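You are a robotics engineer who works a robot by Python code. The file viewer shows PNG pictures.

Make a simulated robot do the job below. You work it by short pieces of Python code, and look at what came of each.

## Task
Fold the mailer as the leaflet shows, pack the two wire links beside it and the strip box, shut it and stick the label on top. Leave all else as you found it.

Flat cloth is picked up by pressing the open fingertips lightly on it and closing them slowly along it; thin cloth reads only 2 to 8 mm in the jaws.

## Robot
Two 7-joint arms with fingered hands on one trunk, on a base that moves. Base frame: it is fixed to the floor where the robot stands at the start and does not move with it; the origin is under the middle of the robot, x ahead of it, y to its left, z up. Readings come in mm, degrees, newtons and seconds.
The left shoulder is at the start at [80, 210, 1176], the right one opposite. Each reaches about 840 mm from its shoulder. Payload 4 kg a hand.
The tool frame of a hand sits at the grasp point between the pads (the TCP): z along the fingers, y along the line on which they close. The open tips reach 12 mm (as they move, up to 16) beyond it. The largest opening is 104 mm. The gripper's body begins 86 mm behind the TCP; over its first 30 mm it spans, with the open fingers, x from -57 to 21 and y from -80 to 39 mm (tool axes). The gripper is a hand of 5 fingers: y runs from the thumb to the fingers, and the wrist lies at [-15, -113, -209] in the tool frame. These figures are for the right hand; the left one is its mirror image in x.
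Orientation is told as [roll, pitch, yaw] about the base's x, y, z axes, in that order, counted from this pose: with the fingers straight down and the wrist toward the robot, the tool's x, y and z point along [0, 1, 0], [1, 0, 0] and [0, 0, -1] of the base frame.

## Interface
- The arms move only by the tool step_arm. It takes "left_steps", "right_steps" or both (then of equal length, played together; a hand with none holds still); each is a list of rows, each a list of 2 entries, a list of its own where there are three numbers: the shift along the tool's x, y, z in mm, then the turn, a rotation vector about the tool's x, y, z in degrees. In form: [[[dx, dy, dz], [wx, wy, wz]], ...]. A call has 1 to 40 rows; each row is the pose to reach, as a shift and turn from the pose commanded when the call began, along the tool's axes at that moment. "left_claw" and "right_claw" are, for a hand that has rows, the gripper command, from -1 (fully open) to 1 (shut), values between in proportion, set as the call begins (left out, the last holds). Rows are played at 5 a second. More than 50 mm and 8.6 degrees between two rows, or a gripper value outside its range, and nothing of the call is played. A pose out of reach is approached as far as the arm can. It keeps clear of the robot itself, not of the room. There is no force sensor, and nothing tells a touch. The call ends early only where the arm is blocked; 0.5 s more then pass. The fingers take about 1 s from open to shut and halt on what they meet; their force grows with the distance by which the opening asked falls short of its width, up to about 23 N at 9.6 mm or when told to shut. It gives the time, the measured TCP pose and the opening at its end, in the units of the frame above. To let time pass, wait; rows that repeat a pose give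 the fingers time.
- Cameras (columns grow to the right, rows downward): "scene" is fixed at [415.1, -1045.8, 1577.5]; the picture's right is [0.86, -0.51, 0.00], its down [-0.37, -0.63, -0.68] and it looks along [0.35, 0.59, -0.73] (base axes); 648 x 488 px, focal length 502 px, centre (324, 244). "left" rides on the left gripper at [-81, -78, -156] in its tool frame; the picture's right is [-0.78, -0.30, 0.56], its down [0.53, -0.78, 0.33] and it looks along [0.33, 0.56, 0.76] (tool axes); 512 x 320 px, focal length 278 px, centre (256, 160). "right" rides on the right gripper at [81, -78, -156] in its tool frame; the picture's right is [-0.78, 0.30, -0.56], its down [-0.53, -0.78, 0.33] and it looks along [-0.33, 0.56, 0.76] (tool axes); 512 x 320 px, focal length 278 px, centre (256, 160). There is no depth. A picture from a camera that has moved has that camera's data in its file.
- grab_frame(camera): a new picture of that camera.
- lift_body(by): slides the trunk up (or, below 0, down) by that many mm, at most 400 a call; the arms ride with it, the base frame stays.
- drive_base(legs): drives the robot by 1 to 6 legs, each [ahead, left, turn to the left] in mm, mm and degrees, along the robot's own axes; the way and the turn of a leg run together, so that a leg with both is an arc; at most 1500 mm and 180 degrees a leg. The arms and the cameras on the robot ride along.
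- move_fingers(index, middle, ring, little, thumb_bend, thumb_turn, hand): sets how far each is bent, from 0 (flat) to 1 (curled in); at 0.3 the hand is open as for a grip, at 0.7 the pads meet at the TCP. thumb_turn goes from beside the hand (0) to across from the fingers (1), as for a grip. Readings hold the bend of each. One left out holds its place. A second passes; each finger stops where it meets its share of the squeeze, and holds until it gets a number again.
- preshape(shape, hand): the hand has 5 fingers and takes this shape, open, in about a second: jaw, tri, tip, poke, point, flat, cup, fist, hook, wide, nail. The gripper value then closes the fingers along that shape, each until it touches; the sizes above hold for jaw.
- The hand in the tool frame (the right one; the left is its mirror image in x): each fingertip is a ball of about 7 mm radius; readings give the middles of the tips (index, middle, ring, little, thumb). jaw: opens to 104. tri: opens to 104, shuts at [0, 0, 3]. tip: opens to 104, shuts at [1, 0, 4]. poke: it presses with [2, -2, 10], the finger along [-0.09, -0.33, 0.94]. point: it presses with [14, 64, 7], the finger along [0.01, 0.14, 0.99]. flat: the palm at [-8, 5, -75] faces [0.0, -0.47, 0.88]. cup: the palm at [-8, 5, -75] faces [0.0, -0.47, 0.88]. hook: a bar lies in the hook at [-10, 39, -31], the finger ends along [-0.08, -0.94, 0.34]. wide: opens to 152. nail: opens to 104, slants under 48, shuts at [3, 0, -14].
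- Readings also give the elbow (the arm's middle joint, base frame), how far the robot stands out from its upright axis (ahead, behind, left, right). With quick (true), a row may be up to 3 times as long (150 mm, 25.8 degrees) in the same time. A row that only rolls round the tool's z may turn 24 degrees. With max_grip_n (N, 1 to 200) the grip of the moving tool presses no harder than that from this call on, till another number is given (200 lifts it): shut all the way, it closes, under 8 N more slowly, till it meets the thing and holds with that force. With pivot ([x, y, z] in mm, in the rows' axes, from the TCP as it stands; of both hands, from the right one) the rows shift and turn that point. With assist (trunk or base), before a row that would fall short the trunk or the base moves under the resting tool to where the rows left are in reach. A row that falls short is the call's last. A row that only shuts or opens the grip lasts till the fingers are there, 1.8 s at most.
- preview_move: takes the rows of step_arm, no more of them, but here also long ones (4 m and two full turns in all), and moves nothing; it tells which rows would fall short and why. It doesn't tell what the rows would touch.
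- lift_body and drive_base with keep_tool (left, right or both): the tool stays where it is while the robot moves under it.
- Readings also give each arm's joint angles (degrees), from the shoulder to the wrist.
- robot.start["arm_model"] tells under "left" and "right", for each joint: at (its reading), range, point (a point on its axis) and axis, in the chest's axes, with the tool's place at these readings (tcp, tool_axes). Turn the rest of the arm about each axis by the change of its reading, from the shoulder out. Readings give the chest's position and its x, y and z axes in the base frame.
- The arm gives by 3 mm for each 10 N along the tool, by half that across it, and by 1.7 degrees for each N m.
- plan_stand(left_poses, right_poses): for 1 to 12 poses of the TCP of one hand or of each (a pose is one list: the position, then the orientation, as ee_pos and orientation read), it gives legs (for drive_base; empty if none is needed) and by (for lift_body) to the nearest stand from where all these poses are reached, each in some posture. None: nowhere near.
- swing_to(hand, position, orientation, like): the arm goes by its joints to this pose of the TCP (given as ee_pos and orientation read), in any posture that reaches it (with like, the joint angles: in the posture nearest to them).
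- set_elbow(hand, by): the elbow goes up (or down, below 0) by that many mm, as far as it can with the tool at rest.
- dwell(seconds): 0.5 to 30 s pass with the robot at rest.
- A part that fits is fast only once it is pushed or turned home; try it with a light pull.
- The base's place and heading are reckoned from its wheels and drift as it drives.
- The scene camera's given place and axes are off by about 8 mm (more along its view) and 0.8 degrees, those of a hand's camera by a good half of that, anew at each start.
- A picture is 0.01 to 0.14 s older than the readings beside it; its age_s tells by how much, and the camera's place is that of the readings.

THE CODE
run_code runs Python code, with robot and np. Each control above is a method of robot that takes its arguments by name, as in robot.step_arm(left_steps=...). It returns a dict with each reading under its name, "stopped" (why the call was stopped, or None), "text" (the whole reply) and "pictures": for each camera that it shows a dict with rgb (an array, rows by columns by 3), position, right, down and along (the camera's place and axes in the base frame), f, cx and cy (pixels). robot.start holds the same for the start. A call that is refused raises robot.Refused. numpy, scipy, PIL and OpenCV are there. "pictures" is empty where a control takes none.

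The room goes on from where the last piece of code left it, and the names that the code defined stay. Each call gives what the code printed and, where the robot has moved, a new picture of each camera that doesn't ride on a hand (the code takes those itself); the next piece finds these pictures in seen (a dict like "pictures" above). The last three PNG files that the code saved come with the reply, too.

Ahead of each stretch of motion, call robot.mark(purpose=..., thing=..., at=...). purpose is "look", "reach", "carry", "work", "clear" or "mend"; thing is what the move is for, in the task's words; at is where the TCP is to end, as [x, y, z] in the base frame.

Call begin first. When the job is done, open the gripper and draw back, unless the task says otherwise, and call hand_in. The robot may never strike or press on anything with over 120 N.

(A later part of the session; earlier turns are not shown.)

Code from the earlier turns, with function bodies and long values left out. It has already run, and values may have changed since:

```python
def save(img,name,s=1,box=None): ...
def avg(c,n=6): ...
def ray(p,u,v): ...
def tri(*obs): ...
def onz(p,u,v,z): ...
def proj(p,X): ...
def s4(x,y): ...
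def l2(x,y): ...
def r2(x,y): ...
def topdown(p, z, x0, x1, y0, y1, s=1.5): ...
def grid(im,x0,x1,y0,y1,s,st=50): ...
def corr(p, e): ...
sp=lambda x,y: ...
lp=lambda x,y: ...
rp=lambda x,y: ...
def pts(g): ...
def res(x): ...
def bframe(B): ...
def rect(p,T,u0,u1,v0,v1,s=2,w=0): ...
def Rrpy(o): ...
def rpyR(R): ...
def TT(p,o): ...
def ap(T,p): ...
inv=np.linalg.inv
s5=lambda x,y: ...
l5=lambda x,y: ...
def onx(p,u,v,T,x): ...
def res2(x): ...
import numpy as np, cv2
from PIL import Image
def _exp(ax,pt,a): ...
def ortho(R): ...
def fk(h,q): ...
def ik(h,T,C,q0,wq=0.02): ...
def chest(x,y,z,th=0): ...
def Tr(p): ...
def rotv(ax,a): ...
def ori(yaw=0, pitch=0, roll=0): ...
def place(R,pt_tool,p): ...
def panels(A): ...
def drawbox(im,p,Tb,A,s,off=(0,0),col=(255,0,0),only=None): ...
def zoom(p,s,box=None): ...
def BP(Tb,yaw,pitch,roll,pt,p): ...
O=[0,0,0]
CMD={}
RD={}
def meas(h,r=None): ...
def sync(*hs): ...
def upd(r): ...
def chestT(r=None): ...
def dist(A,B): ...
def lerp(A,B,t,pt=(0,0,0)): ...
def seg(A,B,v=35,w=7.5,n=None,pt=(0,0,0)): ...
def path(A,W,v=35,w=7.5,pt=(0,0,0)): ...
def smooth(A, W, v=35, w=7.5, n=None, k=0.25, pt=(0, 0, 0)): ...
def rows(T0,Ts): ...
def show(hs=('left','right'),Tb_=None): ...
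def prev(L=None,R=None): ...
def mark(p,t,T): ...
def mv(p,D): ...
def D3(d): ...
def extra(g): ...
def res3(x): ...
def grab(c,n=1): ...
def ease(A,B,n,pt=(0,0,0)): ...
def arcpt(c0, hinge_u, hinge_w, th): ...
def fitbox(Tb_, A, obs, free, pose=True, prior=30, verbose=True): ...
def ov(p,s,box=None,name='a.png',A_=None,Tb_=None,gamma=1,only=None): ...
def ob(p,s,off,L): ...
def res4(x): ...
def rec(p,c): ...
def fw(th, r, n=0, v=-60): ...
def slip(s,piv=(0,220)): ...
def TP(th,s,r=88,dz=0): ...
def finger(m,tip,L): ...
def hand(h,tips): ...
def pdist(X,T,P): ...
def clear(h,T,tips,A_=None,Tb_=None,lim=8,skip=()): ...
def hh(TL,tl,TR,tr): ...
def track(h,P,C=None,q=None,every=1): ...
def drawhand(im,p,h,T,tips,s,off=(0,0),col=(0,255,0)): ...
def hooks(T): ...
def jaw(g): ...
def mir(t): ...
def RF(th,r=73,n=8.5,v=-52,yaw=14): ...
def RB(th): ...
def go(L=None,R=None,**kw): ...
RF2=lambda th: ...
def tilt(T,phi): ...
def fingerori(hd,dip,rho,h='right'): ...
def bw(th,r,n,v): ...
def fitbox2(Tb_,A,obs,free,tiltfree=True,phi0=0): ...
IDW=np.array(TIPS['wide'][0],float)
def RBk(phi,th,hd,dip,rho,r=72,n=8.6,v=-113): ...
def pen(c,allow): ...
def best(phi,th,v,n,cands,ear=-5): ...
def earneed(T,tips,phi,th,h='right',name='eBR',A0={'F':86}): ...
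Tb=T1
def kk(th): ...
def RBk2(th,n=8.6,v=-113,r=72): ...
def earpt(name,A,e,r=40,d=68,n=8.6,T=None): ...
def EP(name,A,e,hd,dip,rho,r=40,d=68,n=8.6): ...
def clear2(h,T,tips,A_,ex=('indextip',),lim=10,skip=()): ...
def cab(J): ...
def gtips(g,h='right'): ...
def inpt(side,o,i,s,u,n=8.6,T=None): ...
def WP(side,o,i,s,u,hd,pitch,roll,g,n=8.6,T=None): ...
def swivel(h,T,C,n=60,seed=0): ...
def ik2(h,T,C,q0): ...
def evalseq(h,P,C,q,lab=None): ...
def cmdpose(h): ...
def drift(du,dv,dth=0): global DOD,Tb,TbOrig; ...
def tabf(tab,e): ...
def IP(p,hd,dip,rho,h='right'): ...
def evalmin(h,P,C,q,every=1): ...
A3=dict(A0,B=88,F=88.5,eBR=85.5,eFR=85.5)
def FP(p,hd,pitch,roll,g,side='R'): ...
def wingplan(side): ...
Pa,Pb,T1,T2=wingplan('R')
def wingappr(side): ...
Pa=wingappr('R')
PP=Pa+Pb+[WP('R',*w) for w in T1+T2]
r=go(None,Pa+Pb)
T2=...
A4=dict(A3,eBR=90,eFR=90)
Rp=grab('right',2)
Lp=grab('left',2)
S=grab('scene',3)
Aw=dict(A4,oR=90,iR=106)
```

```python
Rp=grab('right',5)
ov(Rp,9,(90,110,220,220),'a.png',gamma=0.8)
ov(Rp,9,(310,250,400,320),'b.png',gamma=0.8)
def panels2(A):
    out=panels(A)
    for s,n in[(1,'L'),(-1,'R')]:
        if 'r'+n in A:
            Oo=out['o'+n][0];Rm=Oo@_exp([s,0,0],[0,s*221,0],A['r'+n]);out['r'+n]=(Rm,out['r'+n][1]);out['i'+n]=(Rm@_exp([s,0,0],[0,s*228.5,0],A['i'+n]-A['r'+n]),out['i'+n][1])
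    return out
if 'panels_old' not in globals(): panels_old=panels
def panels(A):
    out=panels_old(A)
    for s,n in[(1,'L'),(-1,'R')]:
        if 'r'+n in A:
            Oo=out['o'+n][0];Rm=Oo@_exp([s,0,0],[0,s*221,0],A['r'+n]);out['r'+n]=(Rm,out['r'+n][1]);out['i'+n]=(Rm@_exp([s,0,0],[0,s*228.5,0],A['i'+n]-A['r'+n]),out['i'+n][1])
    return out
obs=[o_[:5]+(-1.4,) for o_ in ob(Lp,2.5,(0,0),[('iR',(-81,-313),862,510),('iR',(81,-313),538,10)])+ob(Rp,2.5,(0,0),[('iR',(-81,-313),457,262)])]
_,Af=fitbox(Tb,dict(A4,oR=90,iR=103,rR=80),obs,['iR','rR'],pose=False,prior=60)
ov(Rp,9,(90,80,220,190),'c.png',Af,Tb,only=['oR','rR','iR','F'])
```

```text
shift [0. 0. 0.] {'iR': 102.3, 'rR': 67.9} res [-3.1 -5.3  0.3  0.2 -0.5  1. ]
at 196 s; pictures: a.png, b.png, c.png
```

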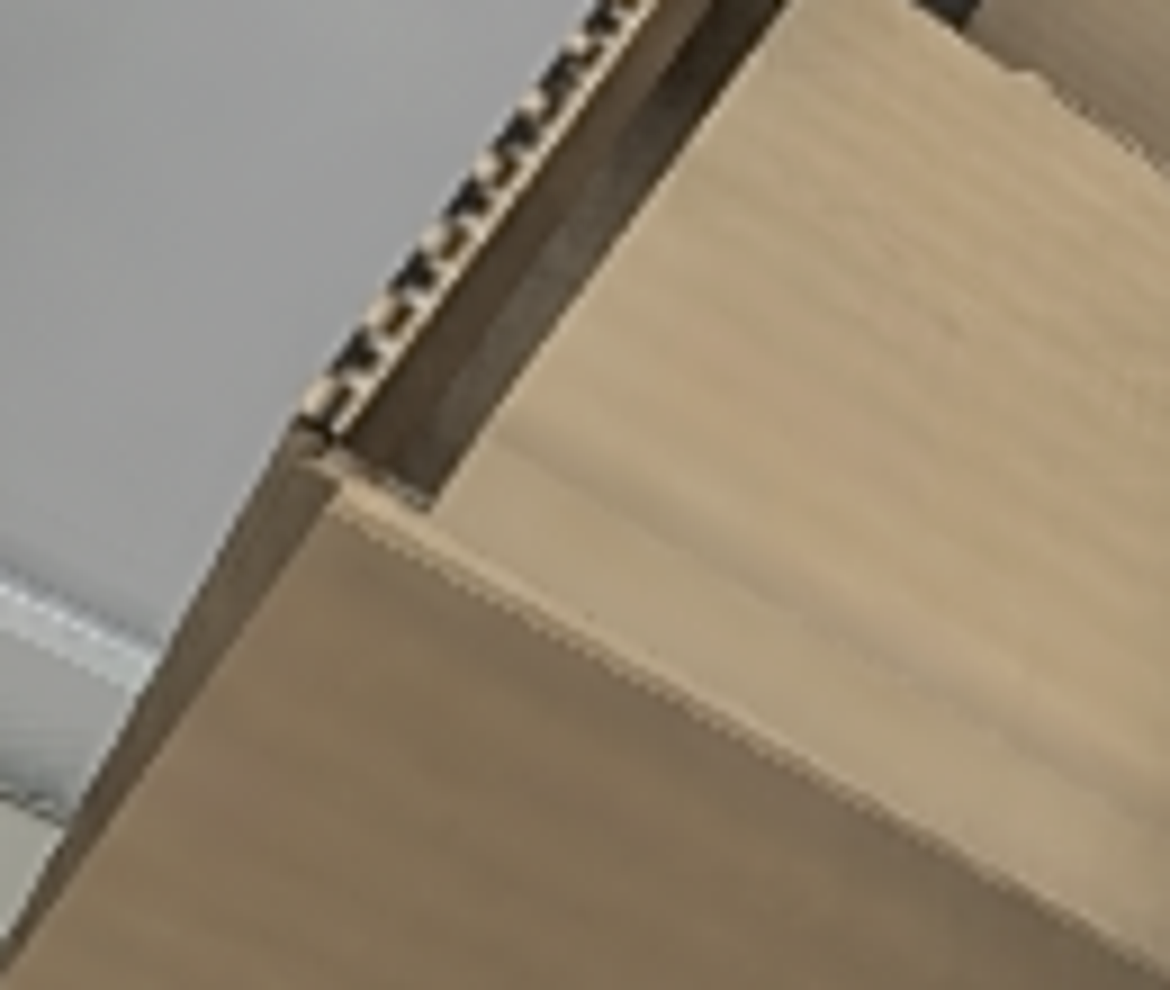

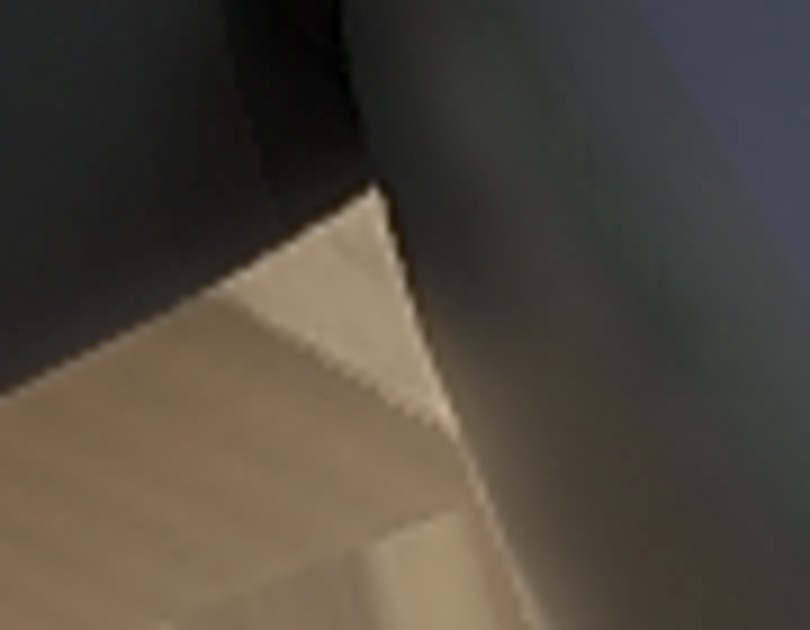

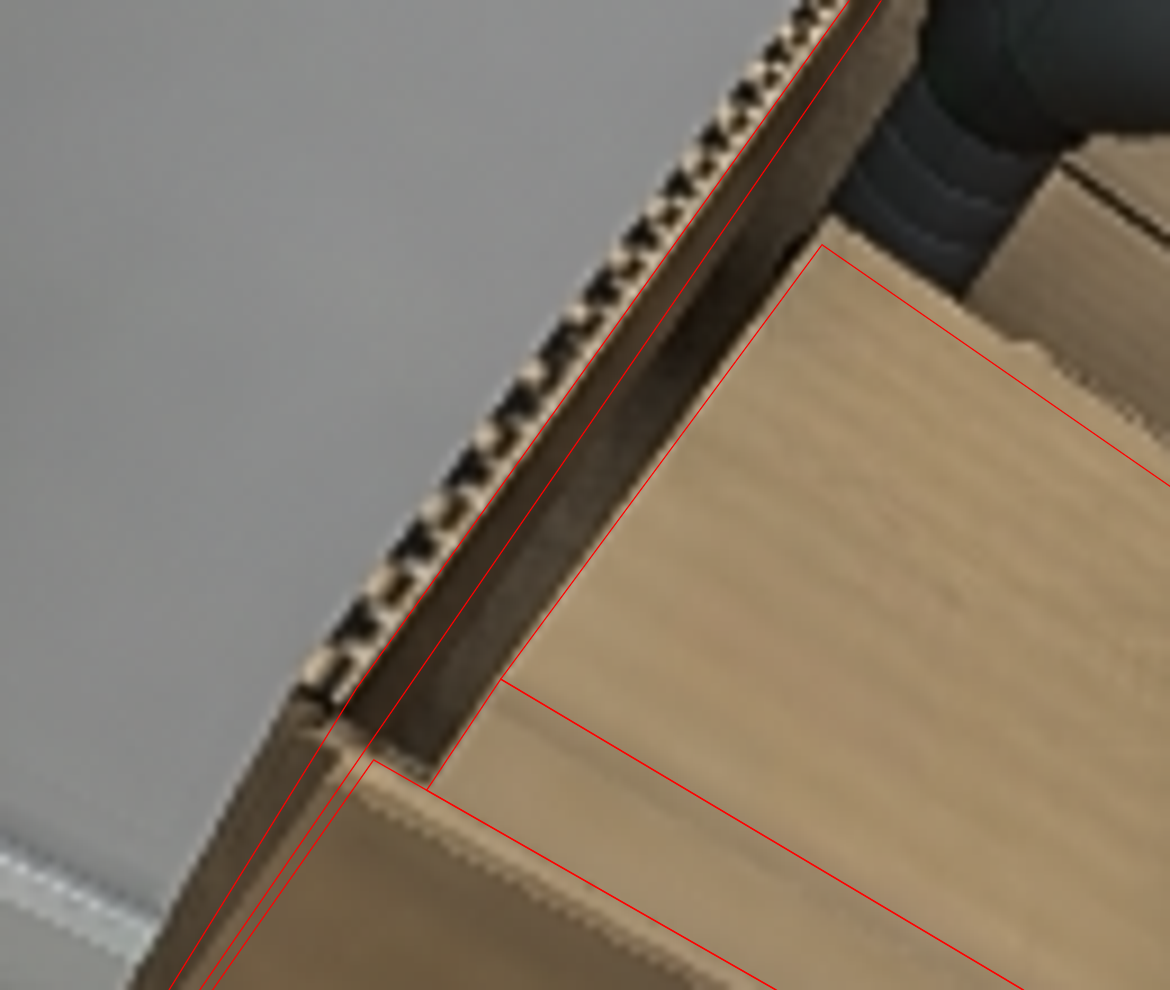

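```python
def wtips(c,h='right'):
    f=(c+1)/2;t=np.array(gtips(2*(1-f)*0.55*132));t[4]=[0,-8-(1-f)*0.7*131,3.2]
    return (t*[-1,1,1] if h=='left' else t).round(1).tolist()
def WQ(side,i,s,u,pitch,c,n=8.6,hd=90,rim=88):
    h='left' if side=='L' else 'right';sg=-1 if side=='L' else 1
    Tp=panels({'o'+side:90,'i'+side:i,'r'+side:rim})['i'+side][0]
    return place(Tb[:3,:3]@ori(sg*hd,pitch,0),wtips(c,h)[0],ap(Tb@Tp,[u,-sg*(228.5+s),-n]))
T3=[(118,56,-20,15,0.25),(131,55,-20,8,0.38),(142,55,-20,3,0.49),(150,55,-20,0,0.49)]
for w in T3:
    T=WQ('R',*w);print(w,ap(inv(Tb),T[:3,3]).round(0),ap(inv(Tb)@T,wtips(w[4]))[[0,4]].round(0).tolist(),clear2('right',T,wtips(w[4]),dict(A4,oR=90,iR=w[0],rR=88),lim=10))
T=WQ('R',180,55,-20,0,0.9);print(ap(inv(Tb),T[:3,3]).round(0),ap(inv(Tb)@T,wtips(.9))[[0,4]].round(0).tolist(),clear2('right',T,wtips(.9),dict(A4,oR=90,iR=180,rR=88),lim=15))
P=[WQ('R',*w) for w in T3]
mark('work','right inner side wall (roll down)',P[-1])
go(None,P,rc=0.49,max_grip_n=7.5)
show()
Rp=grab('right',3);Lp=grab('left',3);S=grab('scene',3)
Aw=dict(A4,oR=90,iR=150,rR=88)
ov(S,5,(60,120,280,350),'a.png',Aw,Tb)
ov(Rp,2.5,None,'b.png',Aw,Tb)
ov(Lp,2.5,None,'c.png',Aw,Tb)
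```

```text
(118, 56, -20, 15, 0.25) [ -14. -106.   66.] [[-20.0, -72.0, 71.0], [-14.0, -146.0, 52.0]] {'eFR': ('thumbtip', 6.7), 'oR': ('thumbtip', 3.7), 'iR': ('middletip', 0.1)}
(131, 55, -20, 8, 0.38) [ -14. -108.   60.] [[-20.0, -78.0, 60.0], [-14.0, -144.0, 52.0]] {'eFR': ('thumbtip', 4.5), 'oR': ('thumbtip', 1.5), 'iR': ('middletip', 0.1)}
(142, 55, -20, 3, 0.49) [ -14. -111.   54.] [[-20.0, -85.0, 52.0], [-14.0, -142.0, 50.0]] {'eFR': ('thumbtip', 2.5), 'oR': ('thumbtip', -0.5), 'rR': ('thumb', 8.9), 'iR': ('middletip', -0.0)}
(150, 55, -20, 0, 0.49) [ -14. -116.   51.] [[-20.0, -91.0, 46.0], [-14.0, -148.0, 47.0]] {'eFR': ('thumbtip', 8.3), 'oR': ('thumbtip', 5.3), 'iR': ('middletip', -0.1)}
[ -14. -128.   39.] [[-20.0, -117.0, 35.0], [-14.0, -140.0, 36.0]] {'eFR': ('thumbtip', 0.9), 'eBR': ('ringtip', 5.5), 'oR': ('thumbtip', -2.1), 'rR': ('little', 10.3), 'iR': ('middletip', -0.2)}
left tcp(box) [-35.5  17.9  16.4] err [ 2.  -0.1  7.9] [-0.3 -1.5 -0.1] gap 48.2 jaw bend [0.52, 0.52, 0.51, 0.52, 0.52, 1.0]
   tips tool [[-6.3, 30.4, 4.0], [11.6, 31.4, 4.0], [26.9, 31.9, 0.0], [42.3, 32.6, -11.9], [0.5, -32.6, 2.9]]
   tips box [[-5.8, 9.4, 11.7], [-3.5, 27.2, 11.6], [-1.8, 42.4, 15.6], [0.3, 57.8, 27.4], [-68.1, 20.7, 14.2]]
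   q [-16.8, 20.4, -17.6, 90.2, -10.2, -77.9, 27.7] elbow [174.5, 78.3, 884.8]
right tcp(box) [ -13.9 -115.8   51.9] err [0.5 0.4 1.4] [0.1 0.1 0. ] gap 47.9 wide bend [0.51, 0.49, 0.51, 0.54, 0.54, 1.0]
   tips tool [[6.2, 32.0, 3.4], [-10.5, 35.8, 4.8], [-26.6, 32.5, -0.2], [-41.5, 30.4, -12.0], [0.5, -27.4, 3.4]]
   tips box [[-20.1, -83.8, 48.6], [-3.4, -80.0, 47.1], [12.7, -83.3, 52.1], [27.6, -85.4, 63.9], [-14.4, -143.2, 48.5]]
   q [36.1, 48.2, -56.5, 72.5, 73.7, -86.8, -66.8] elbow [225.4, -463.2, 967.6]
clock 197.5 chest [2.2, -101.6, 1175.4]
at 197 s; pictures: scene, a.png, b.png, c.png
```

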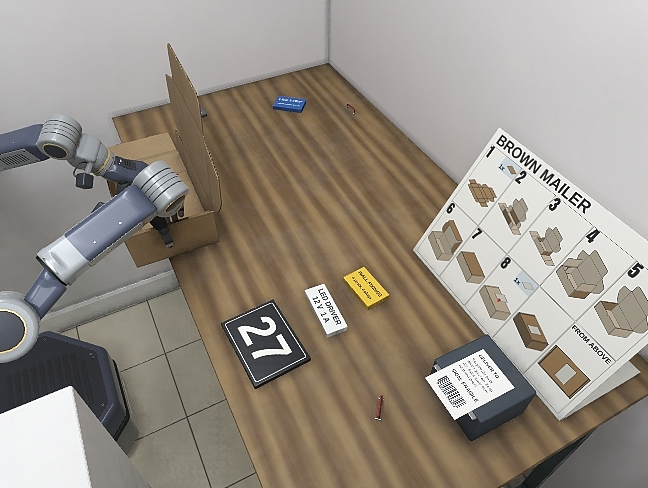

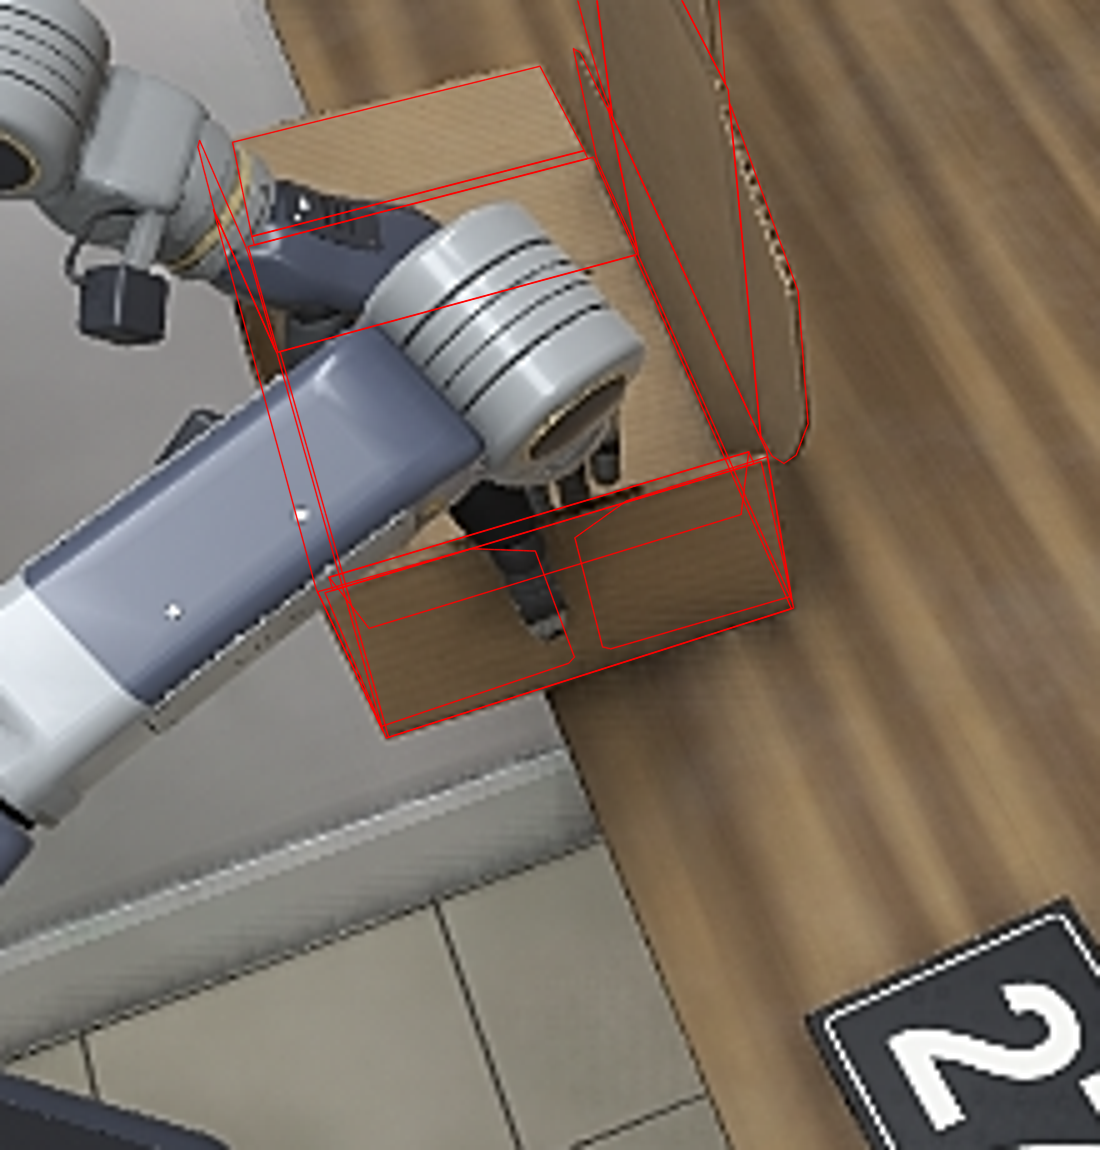

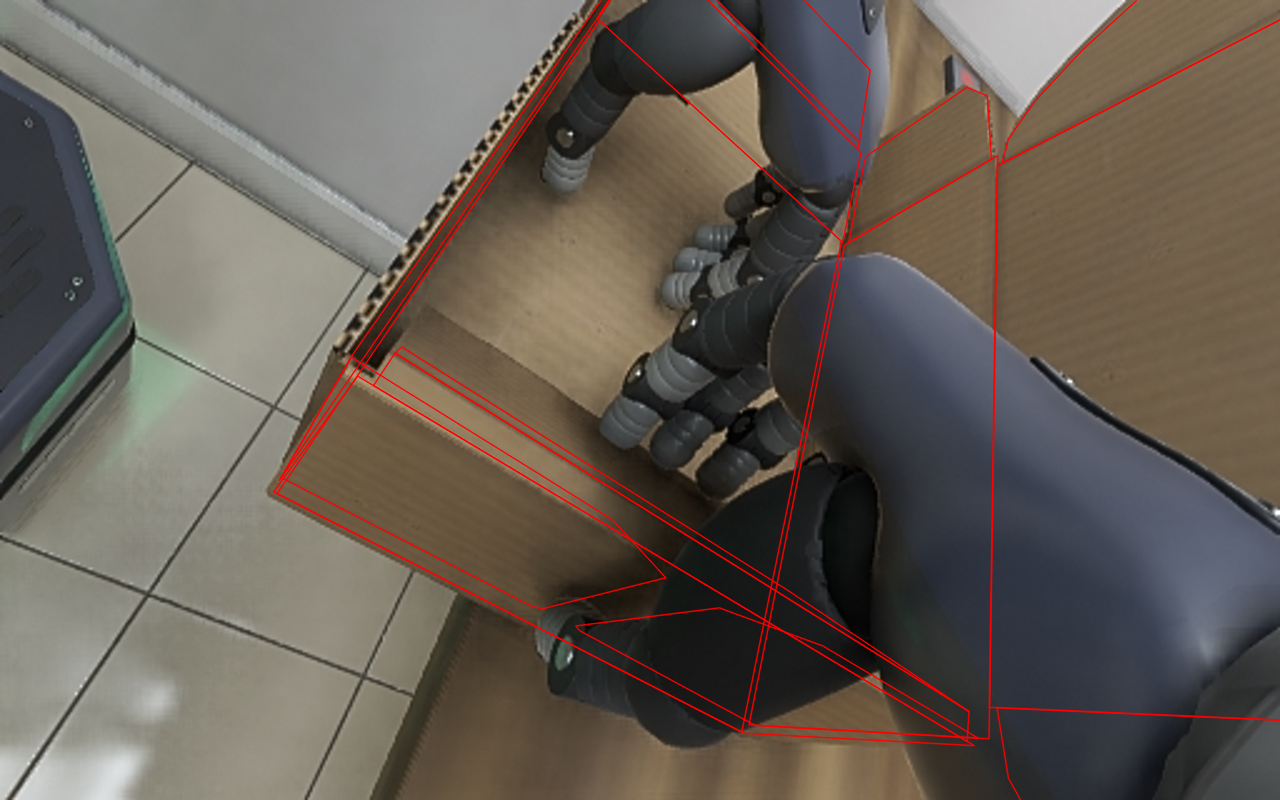

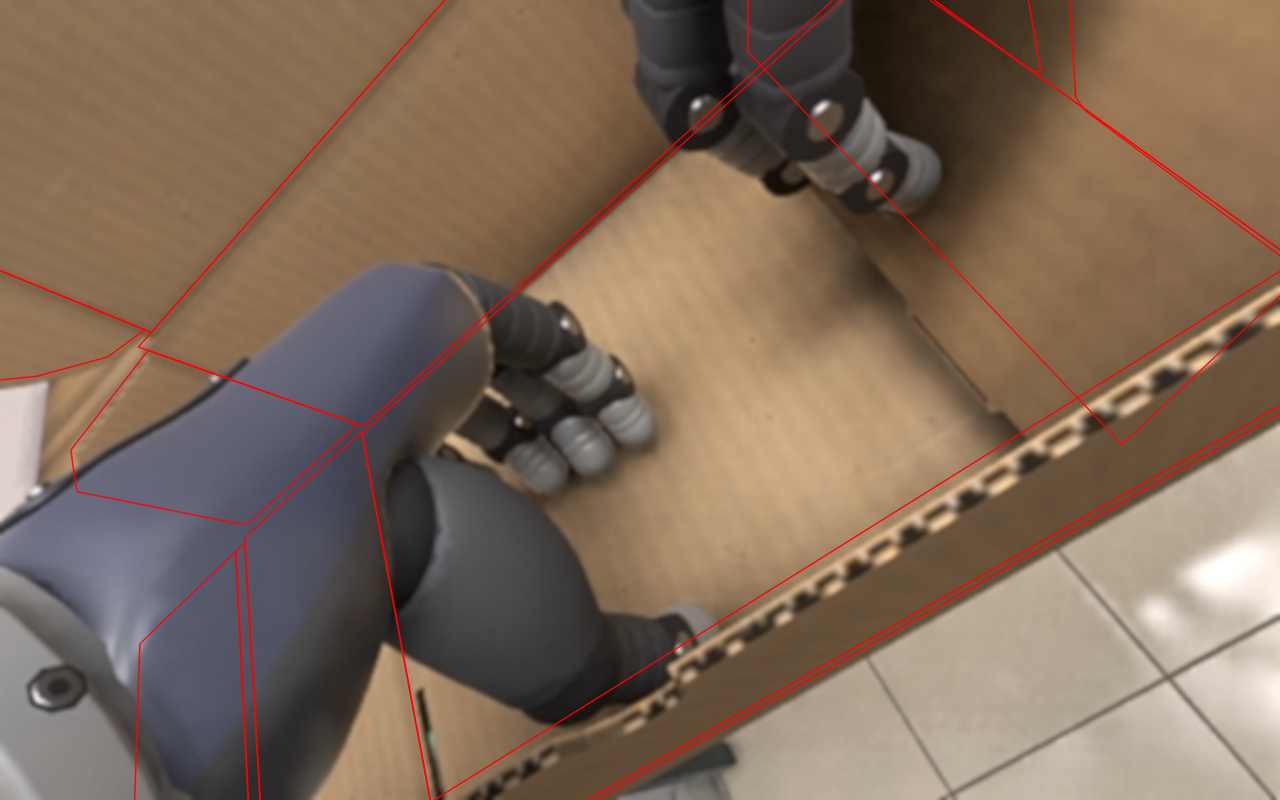

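```python
P=[BP(Tb,90,0,0,O,[-14,v_,w_]) for v_,w_ in((-120,46),(-124,42),(-127,39),(-129,38),(-129,38),(-129,38))]
mark('work','right inner side wall (tabs into slots)',P[-1])
go(None,P,rc=1.0,max_grip_n=16)
show()
Rp=grab('right',3);Lp=grab('left',3);S=grab('scene',3)
Aw=dict(A4,oR=90,iR=180,rR=90)
ov(S,5,(60,120,280,350),'a.png',Aw,Tb)
ov(Rp,2.5,None,'b.png',Aw,Tb)
ov(Lp,5,(280,0,512,170),'c.png',gamma=0.7)
```

```text
left tcp(box) [-35.7  17.7  16.8] err [ 1.8 -0.3  8.3] [-0.3 -1.6 -0.2] gap 47.7 jaw bend [0.51, 0.51, 0.51, 0.52, 0.52, 1.0]
   tips tool [[-6.3, 30.4, 4.0], [11.6, 31.4, 4.0], [26.9, 31.9, 0.0], [42.3, 32.6, -11.9], [0.5, -32.6, 2.9]]
   tips box [[-5.9, 9.2, 12.2], [-3.6, 26.9, 12.1], [-1.9, 42.2, 16.0], [0.1, 57.5, 27.9], [-68.2, 20.5, 14.6]]
   q [-16.8, 20.4, -17.6, 90.2, -10.1, -77.8, 27.7] elbow [174.5, 78.3, 884.8]
right tcp(box) [ -13.9 -128.2   39.5] err [0.1 0.8 1.5] [0.3 0.2 0. ] gap 28.4 wide bend [0.58, 0.58, 0.55, 0.62, 0.61, 1.0]
   tips tool [[6.1, 22.5, 3.8], [-11.0, 24.7, 3.5], [-27.1, 27.0, 0.3], [-42.3, 18.9, -12.1], [0.8, -13.3, 1.0]]
   tips box [[-20.0, -105.7, 35.8], [-2.9, -103.5, 36.1], [13.2, -101.2, 39.2], [28.5, -109.3, 51.6], [-14.7, -141.5, 38.4]]
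   q [37.5, 47.2, -56.6, 71.1, 73.6, -86.6, -69.7] elbow [219.8, -465.5, 967.1]
clock 199.2 chest [2.0, -101.3, 1175.4]
at 199 s; pictures: scene, a.png, b.png, c.png
```

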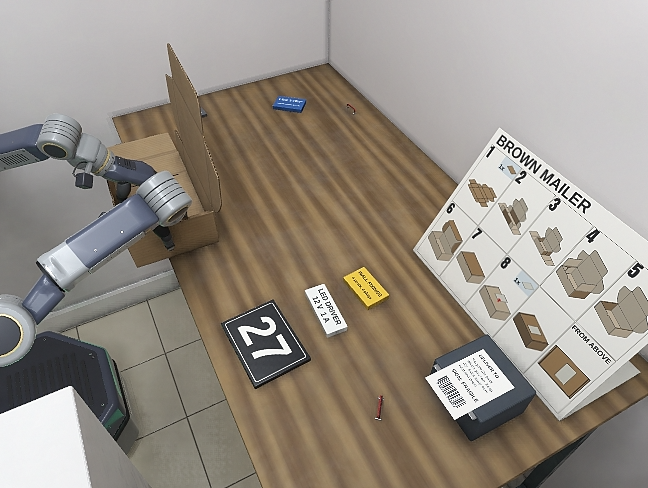

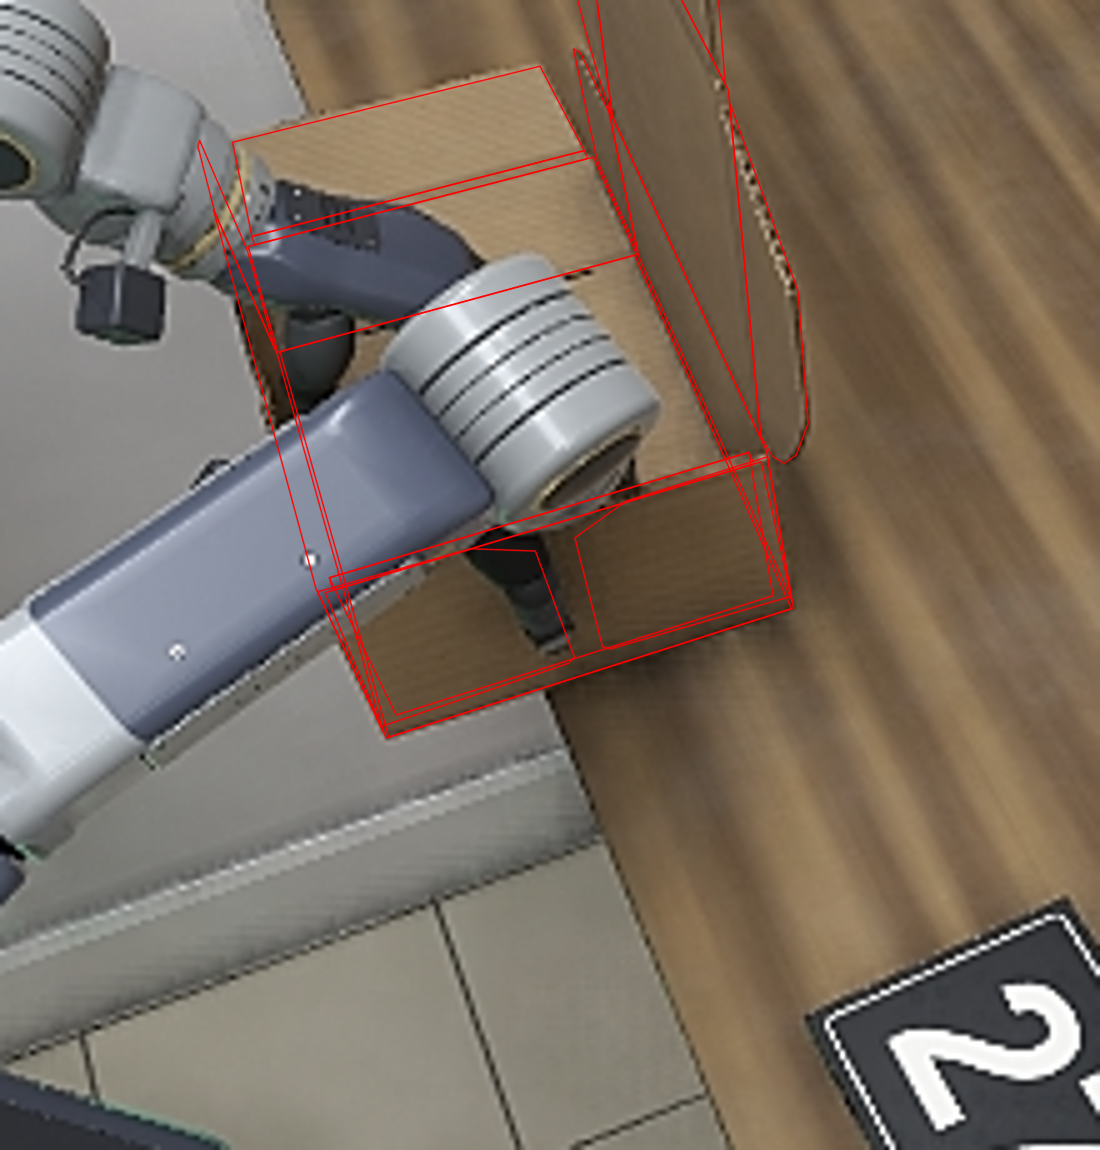

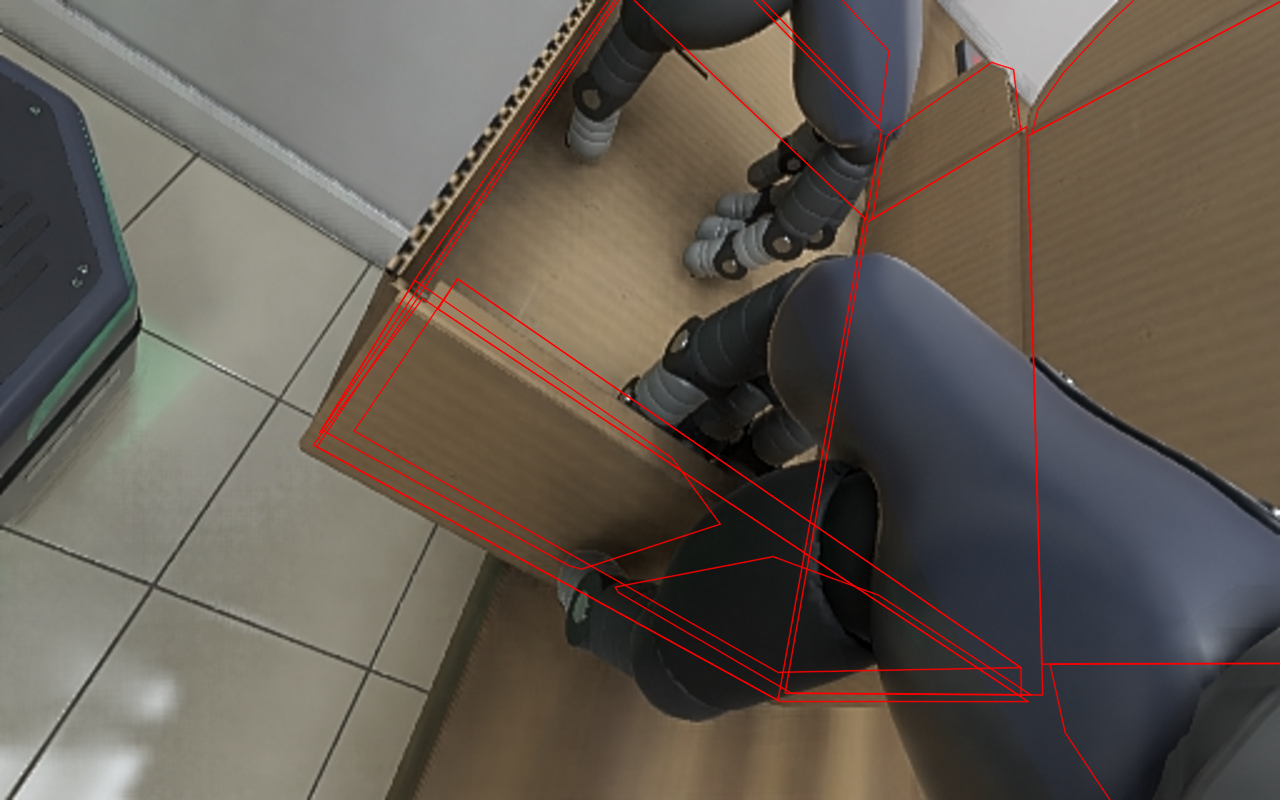

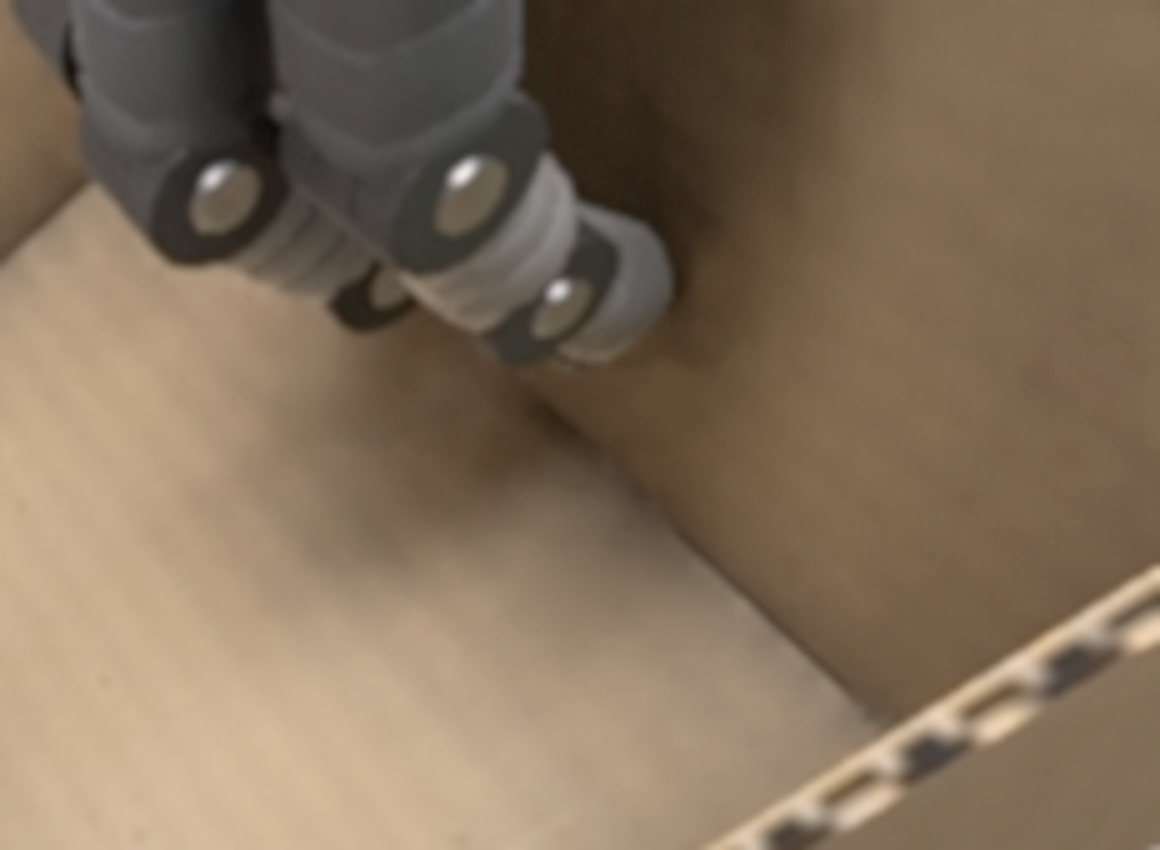

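```python
Lp=grab('left',6)
im=zoom(Lp,7,(350,50,512,170)).astype(float);im=np.clip((im-im.mean())*2.0+130,0,255).astype(np.uint8)
Image.fromarray(im).save('a.png')
ov(Lp,5,(280,0,512,170),'b.png',dict(A4,oR=90,iR=165,rR=90),Tb,gamma=0.7,only=['iR','base'])
ov(Rp,9,(130,80,260,200),'c.png',gamma=0.8)
```

```text
at 199 s; pictures: a.png, b.png, c.png
```

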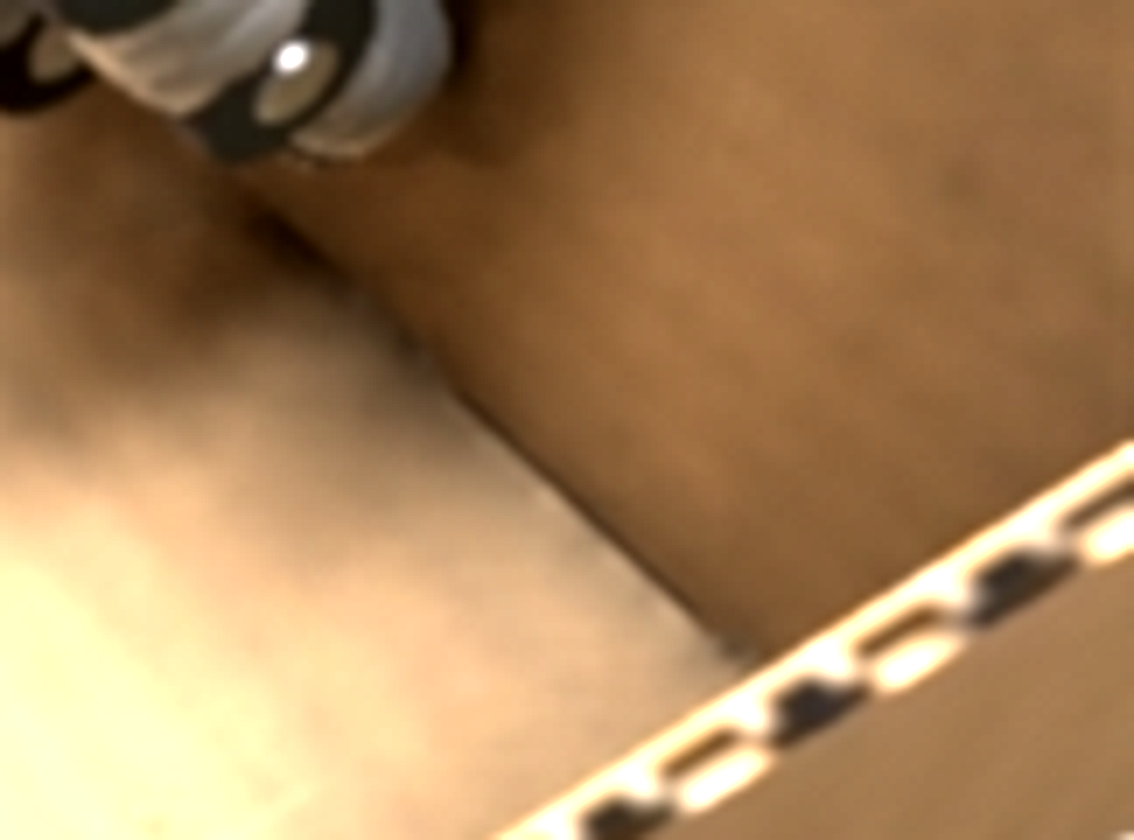

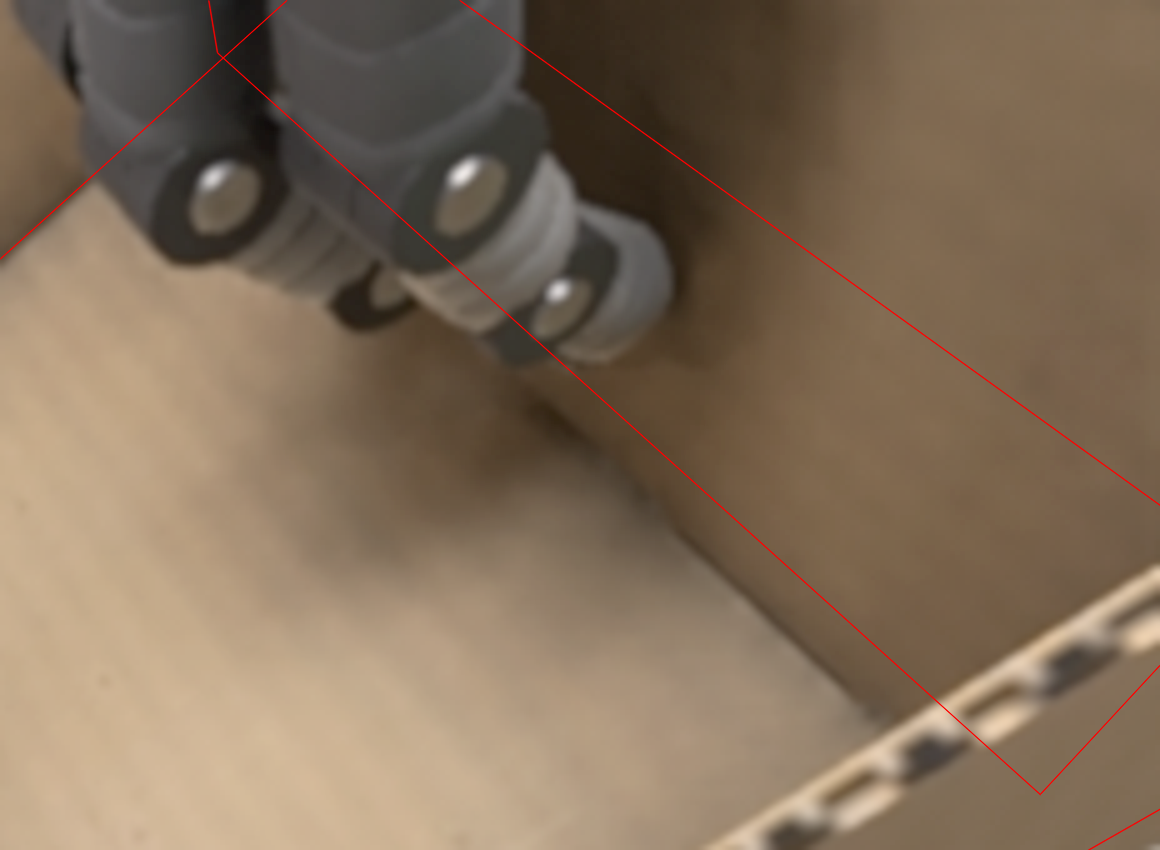

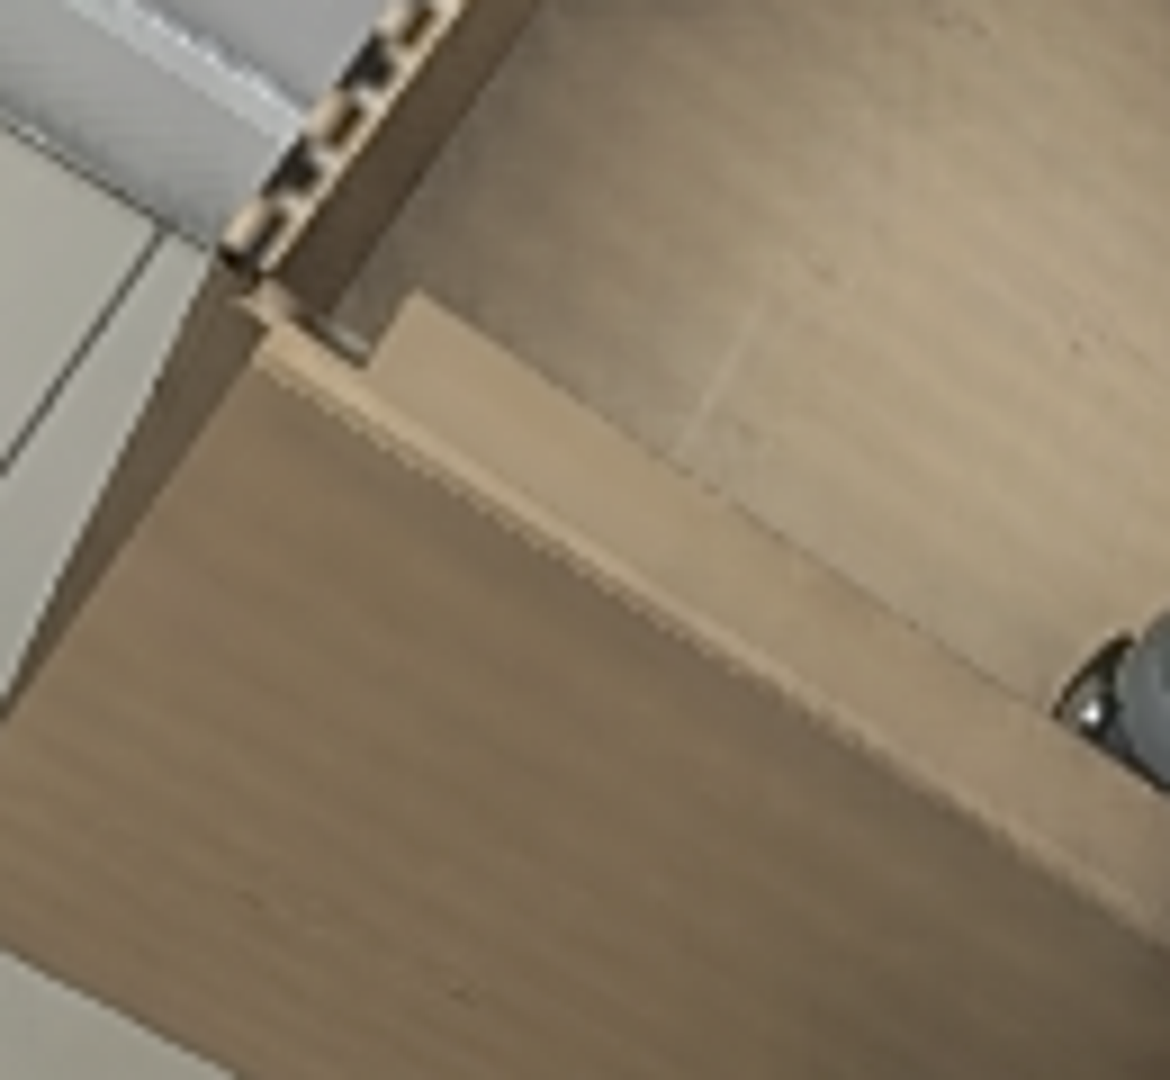

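```python
P=[BP(Tb,90,0,0,O,[-14,-129.5,38])]*4
go(None,P,rc=1.0,max_grip_n=200)
show(('right',))
Rp=grab('right',3);Lp=grab('left',4)
ov(Lp,5,(280,0,512,170),'b.png',dict(A4,oR=90,iR=180,rR=90),Tb,gamma=0.7,only=['iR','base'])
ov(Rp,2.5,None,'c.png',gamma=0.8)
```

```text
right tcp(box) [ -13.8 -128.7   39.5] err [0.2 0.8 1.5] [0.4 0.  0. ] gap 24.2 wide bend [0.59, 0.59, 0.6, 0.64, 0.62, 1.0]
   tips tool [[6.4, 20.6, 4.0], [-11.7, 21.6, 2.1], [-26.8, 21.2, -0.5], [-41.7, 17.8, -12.0], [0.5, -13.5, 0.2]]
   tips box [[-20.2, -108.1, 35.6], [-2.1, -107.1, 37.6], [13.0, -107.5, 40.1], [27.9, -111.0, 51.6], [-14.3, -142.2, 39.2]]
   q [37.5, 47.2, -56.5, 71.1, 73.6, -86.7, -69.9] elbow [221.9, -468.4, 963.4]
clock 200.5 chest [1.9, -101.3, 1175.4]
at 201 s; pictures: scene, b.png, c.png
```

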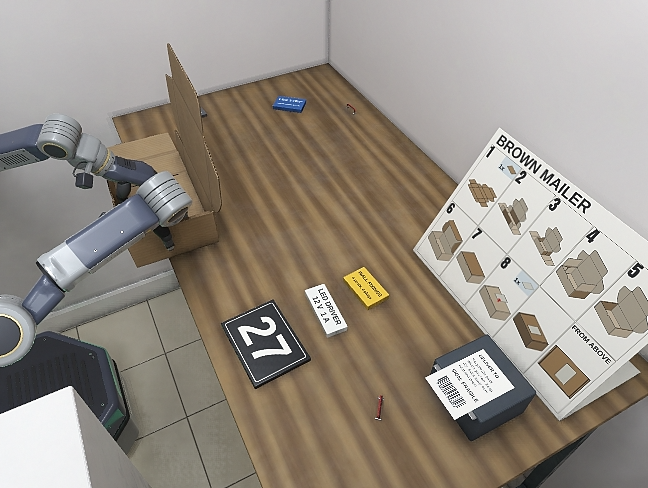

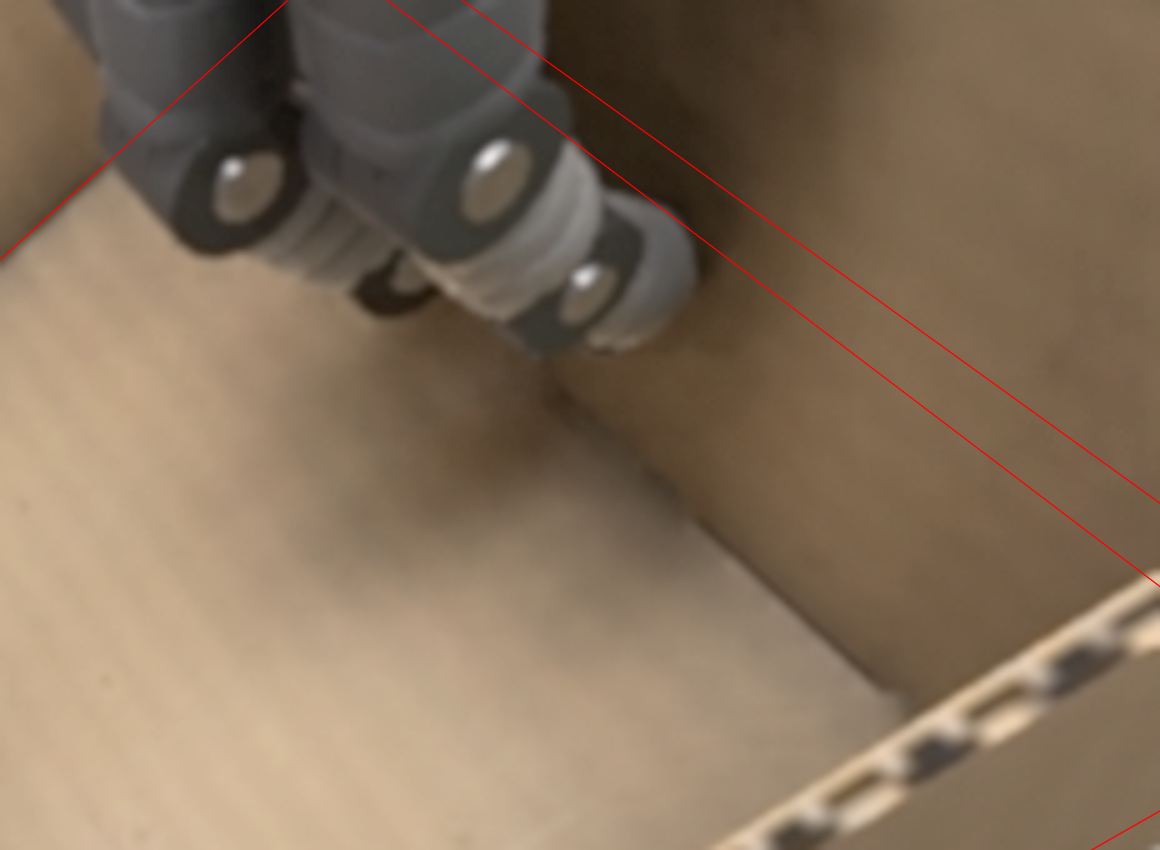

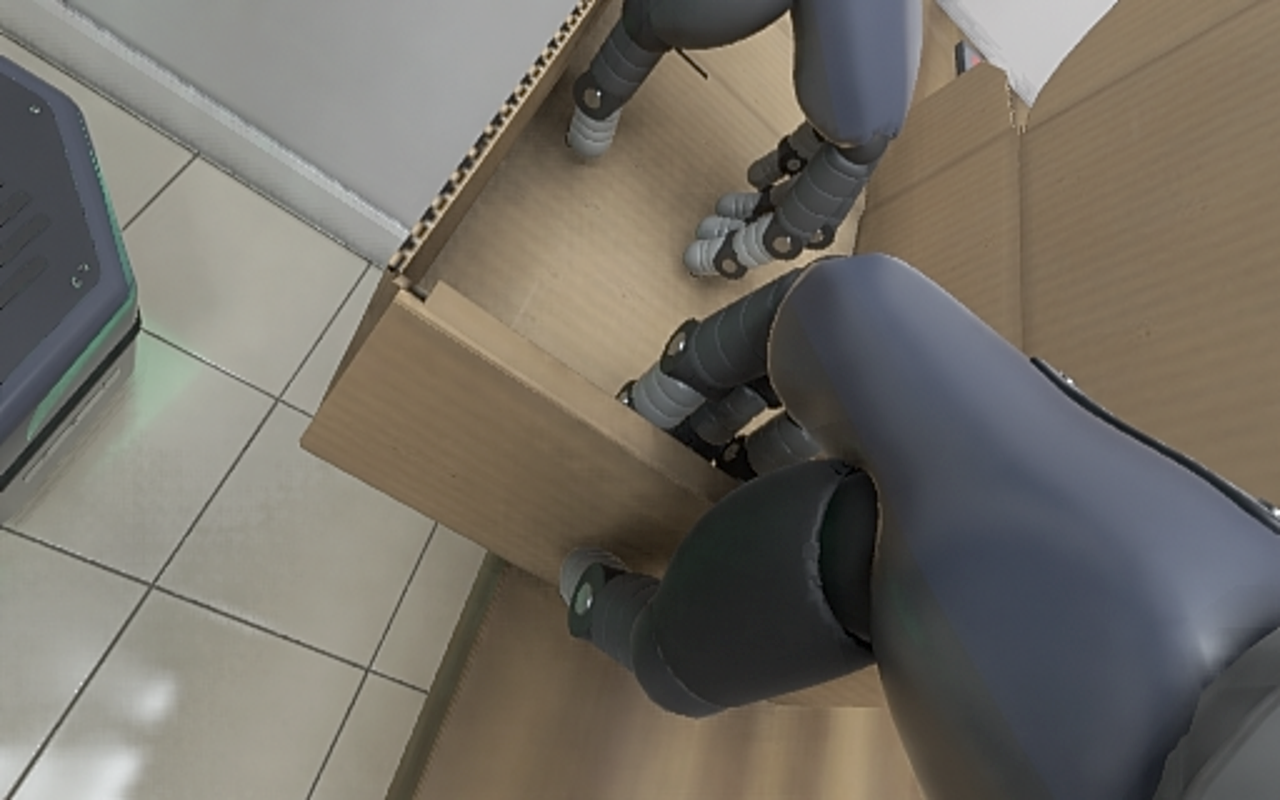

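```python
pv=[0,2,2]
p0=ap(inv(Tb)@CMD['right'],pv)
P=[BP(Tb,90,pt_,0,pv,p0+[0,-dv,dw]) for pt_,dv,dw in((4,0.5,0.5),(8,1,1),(12,1.5,1.5),(12,1.5,1.5),(12,1.5,1.5))]
print(clear2('right',P[-1],RD['r']['right_fingertips'],dict(A4,oR=90,iR=166,rR=100),lim=12))
go(None,P)
show(('right',))
Rp=grab('right',3);Lp=grab('left',4)
ov(Lp,5,(280,0,512,170),'b.png',dict(A4,oR=90,iR=180,rR=90),Tb,gamma=0.7,only=['iR','base'])
ov(Rp,2.5,None,'c.png',gamma=0.8)
```

```text
{'eFR': ('thumbtip', 5.1), 'eBR': ('littletip', 4.9), 'oR': ('thumbtip', 2.1), 'rR': ('little', 3.1), 'iR': ('littletip', -7.8)}
right tcp(box) [ -14.2 -132.5   38.4] err [-0.2 -1.2 -0.6] [ 0.  -0.1  0.2] gap 18.9 wide bend [0.63, 0.63, 0.63, 0.64, 0.64, 1.0]
   tips tool [[5.7, 16.5, 4.0], [-11.0, 17.4, 3.4], [-27.8, 16.7, -1.2], [-42.0, 16.9, -11.9], [0.1, -8.8, 0.0]]
   tips box [[-19.9, -115.6, 37.9], [-3.2, -114.8, 38.7], [13.6, -116.4, 43.1], [27.8, -118.3, 53.6], [-14.2, -141.1, 36.6]]
   q [40.5, 44.4, -53.1, 66.7, 82.4, -86.7, -79.4] elbow [204.3, -468.3, 951.8]
clock 202.1 chest [2.5, -103.7, 1176.4]
at 203 s; pictures: scene, b.png, c.png
```

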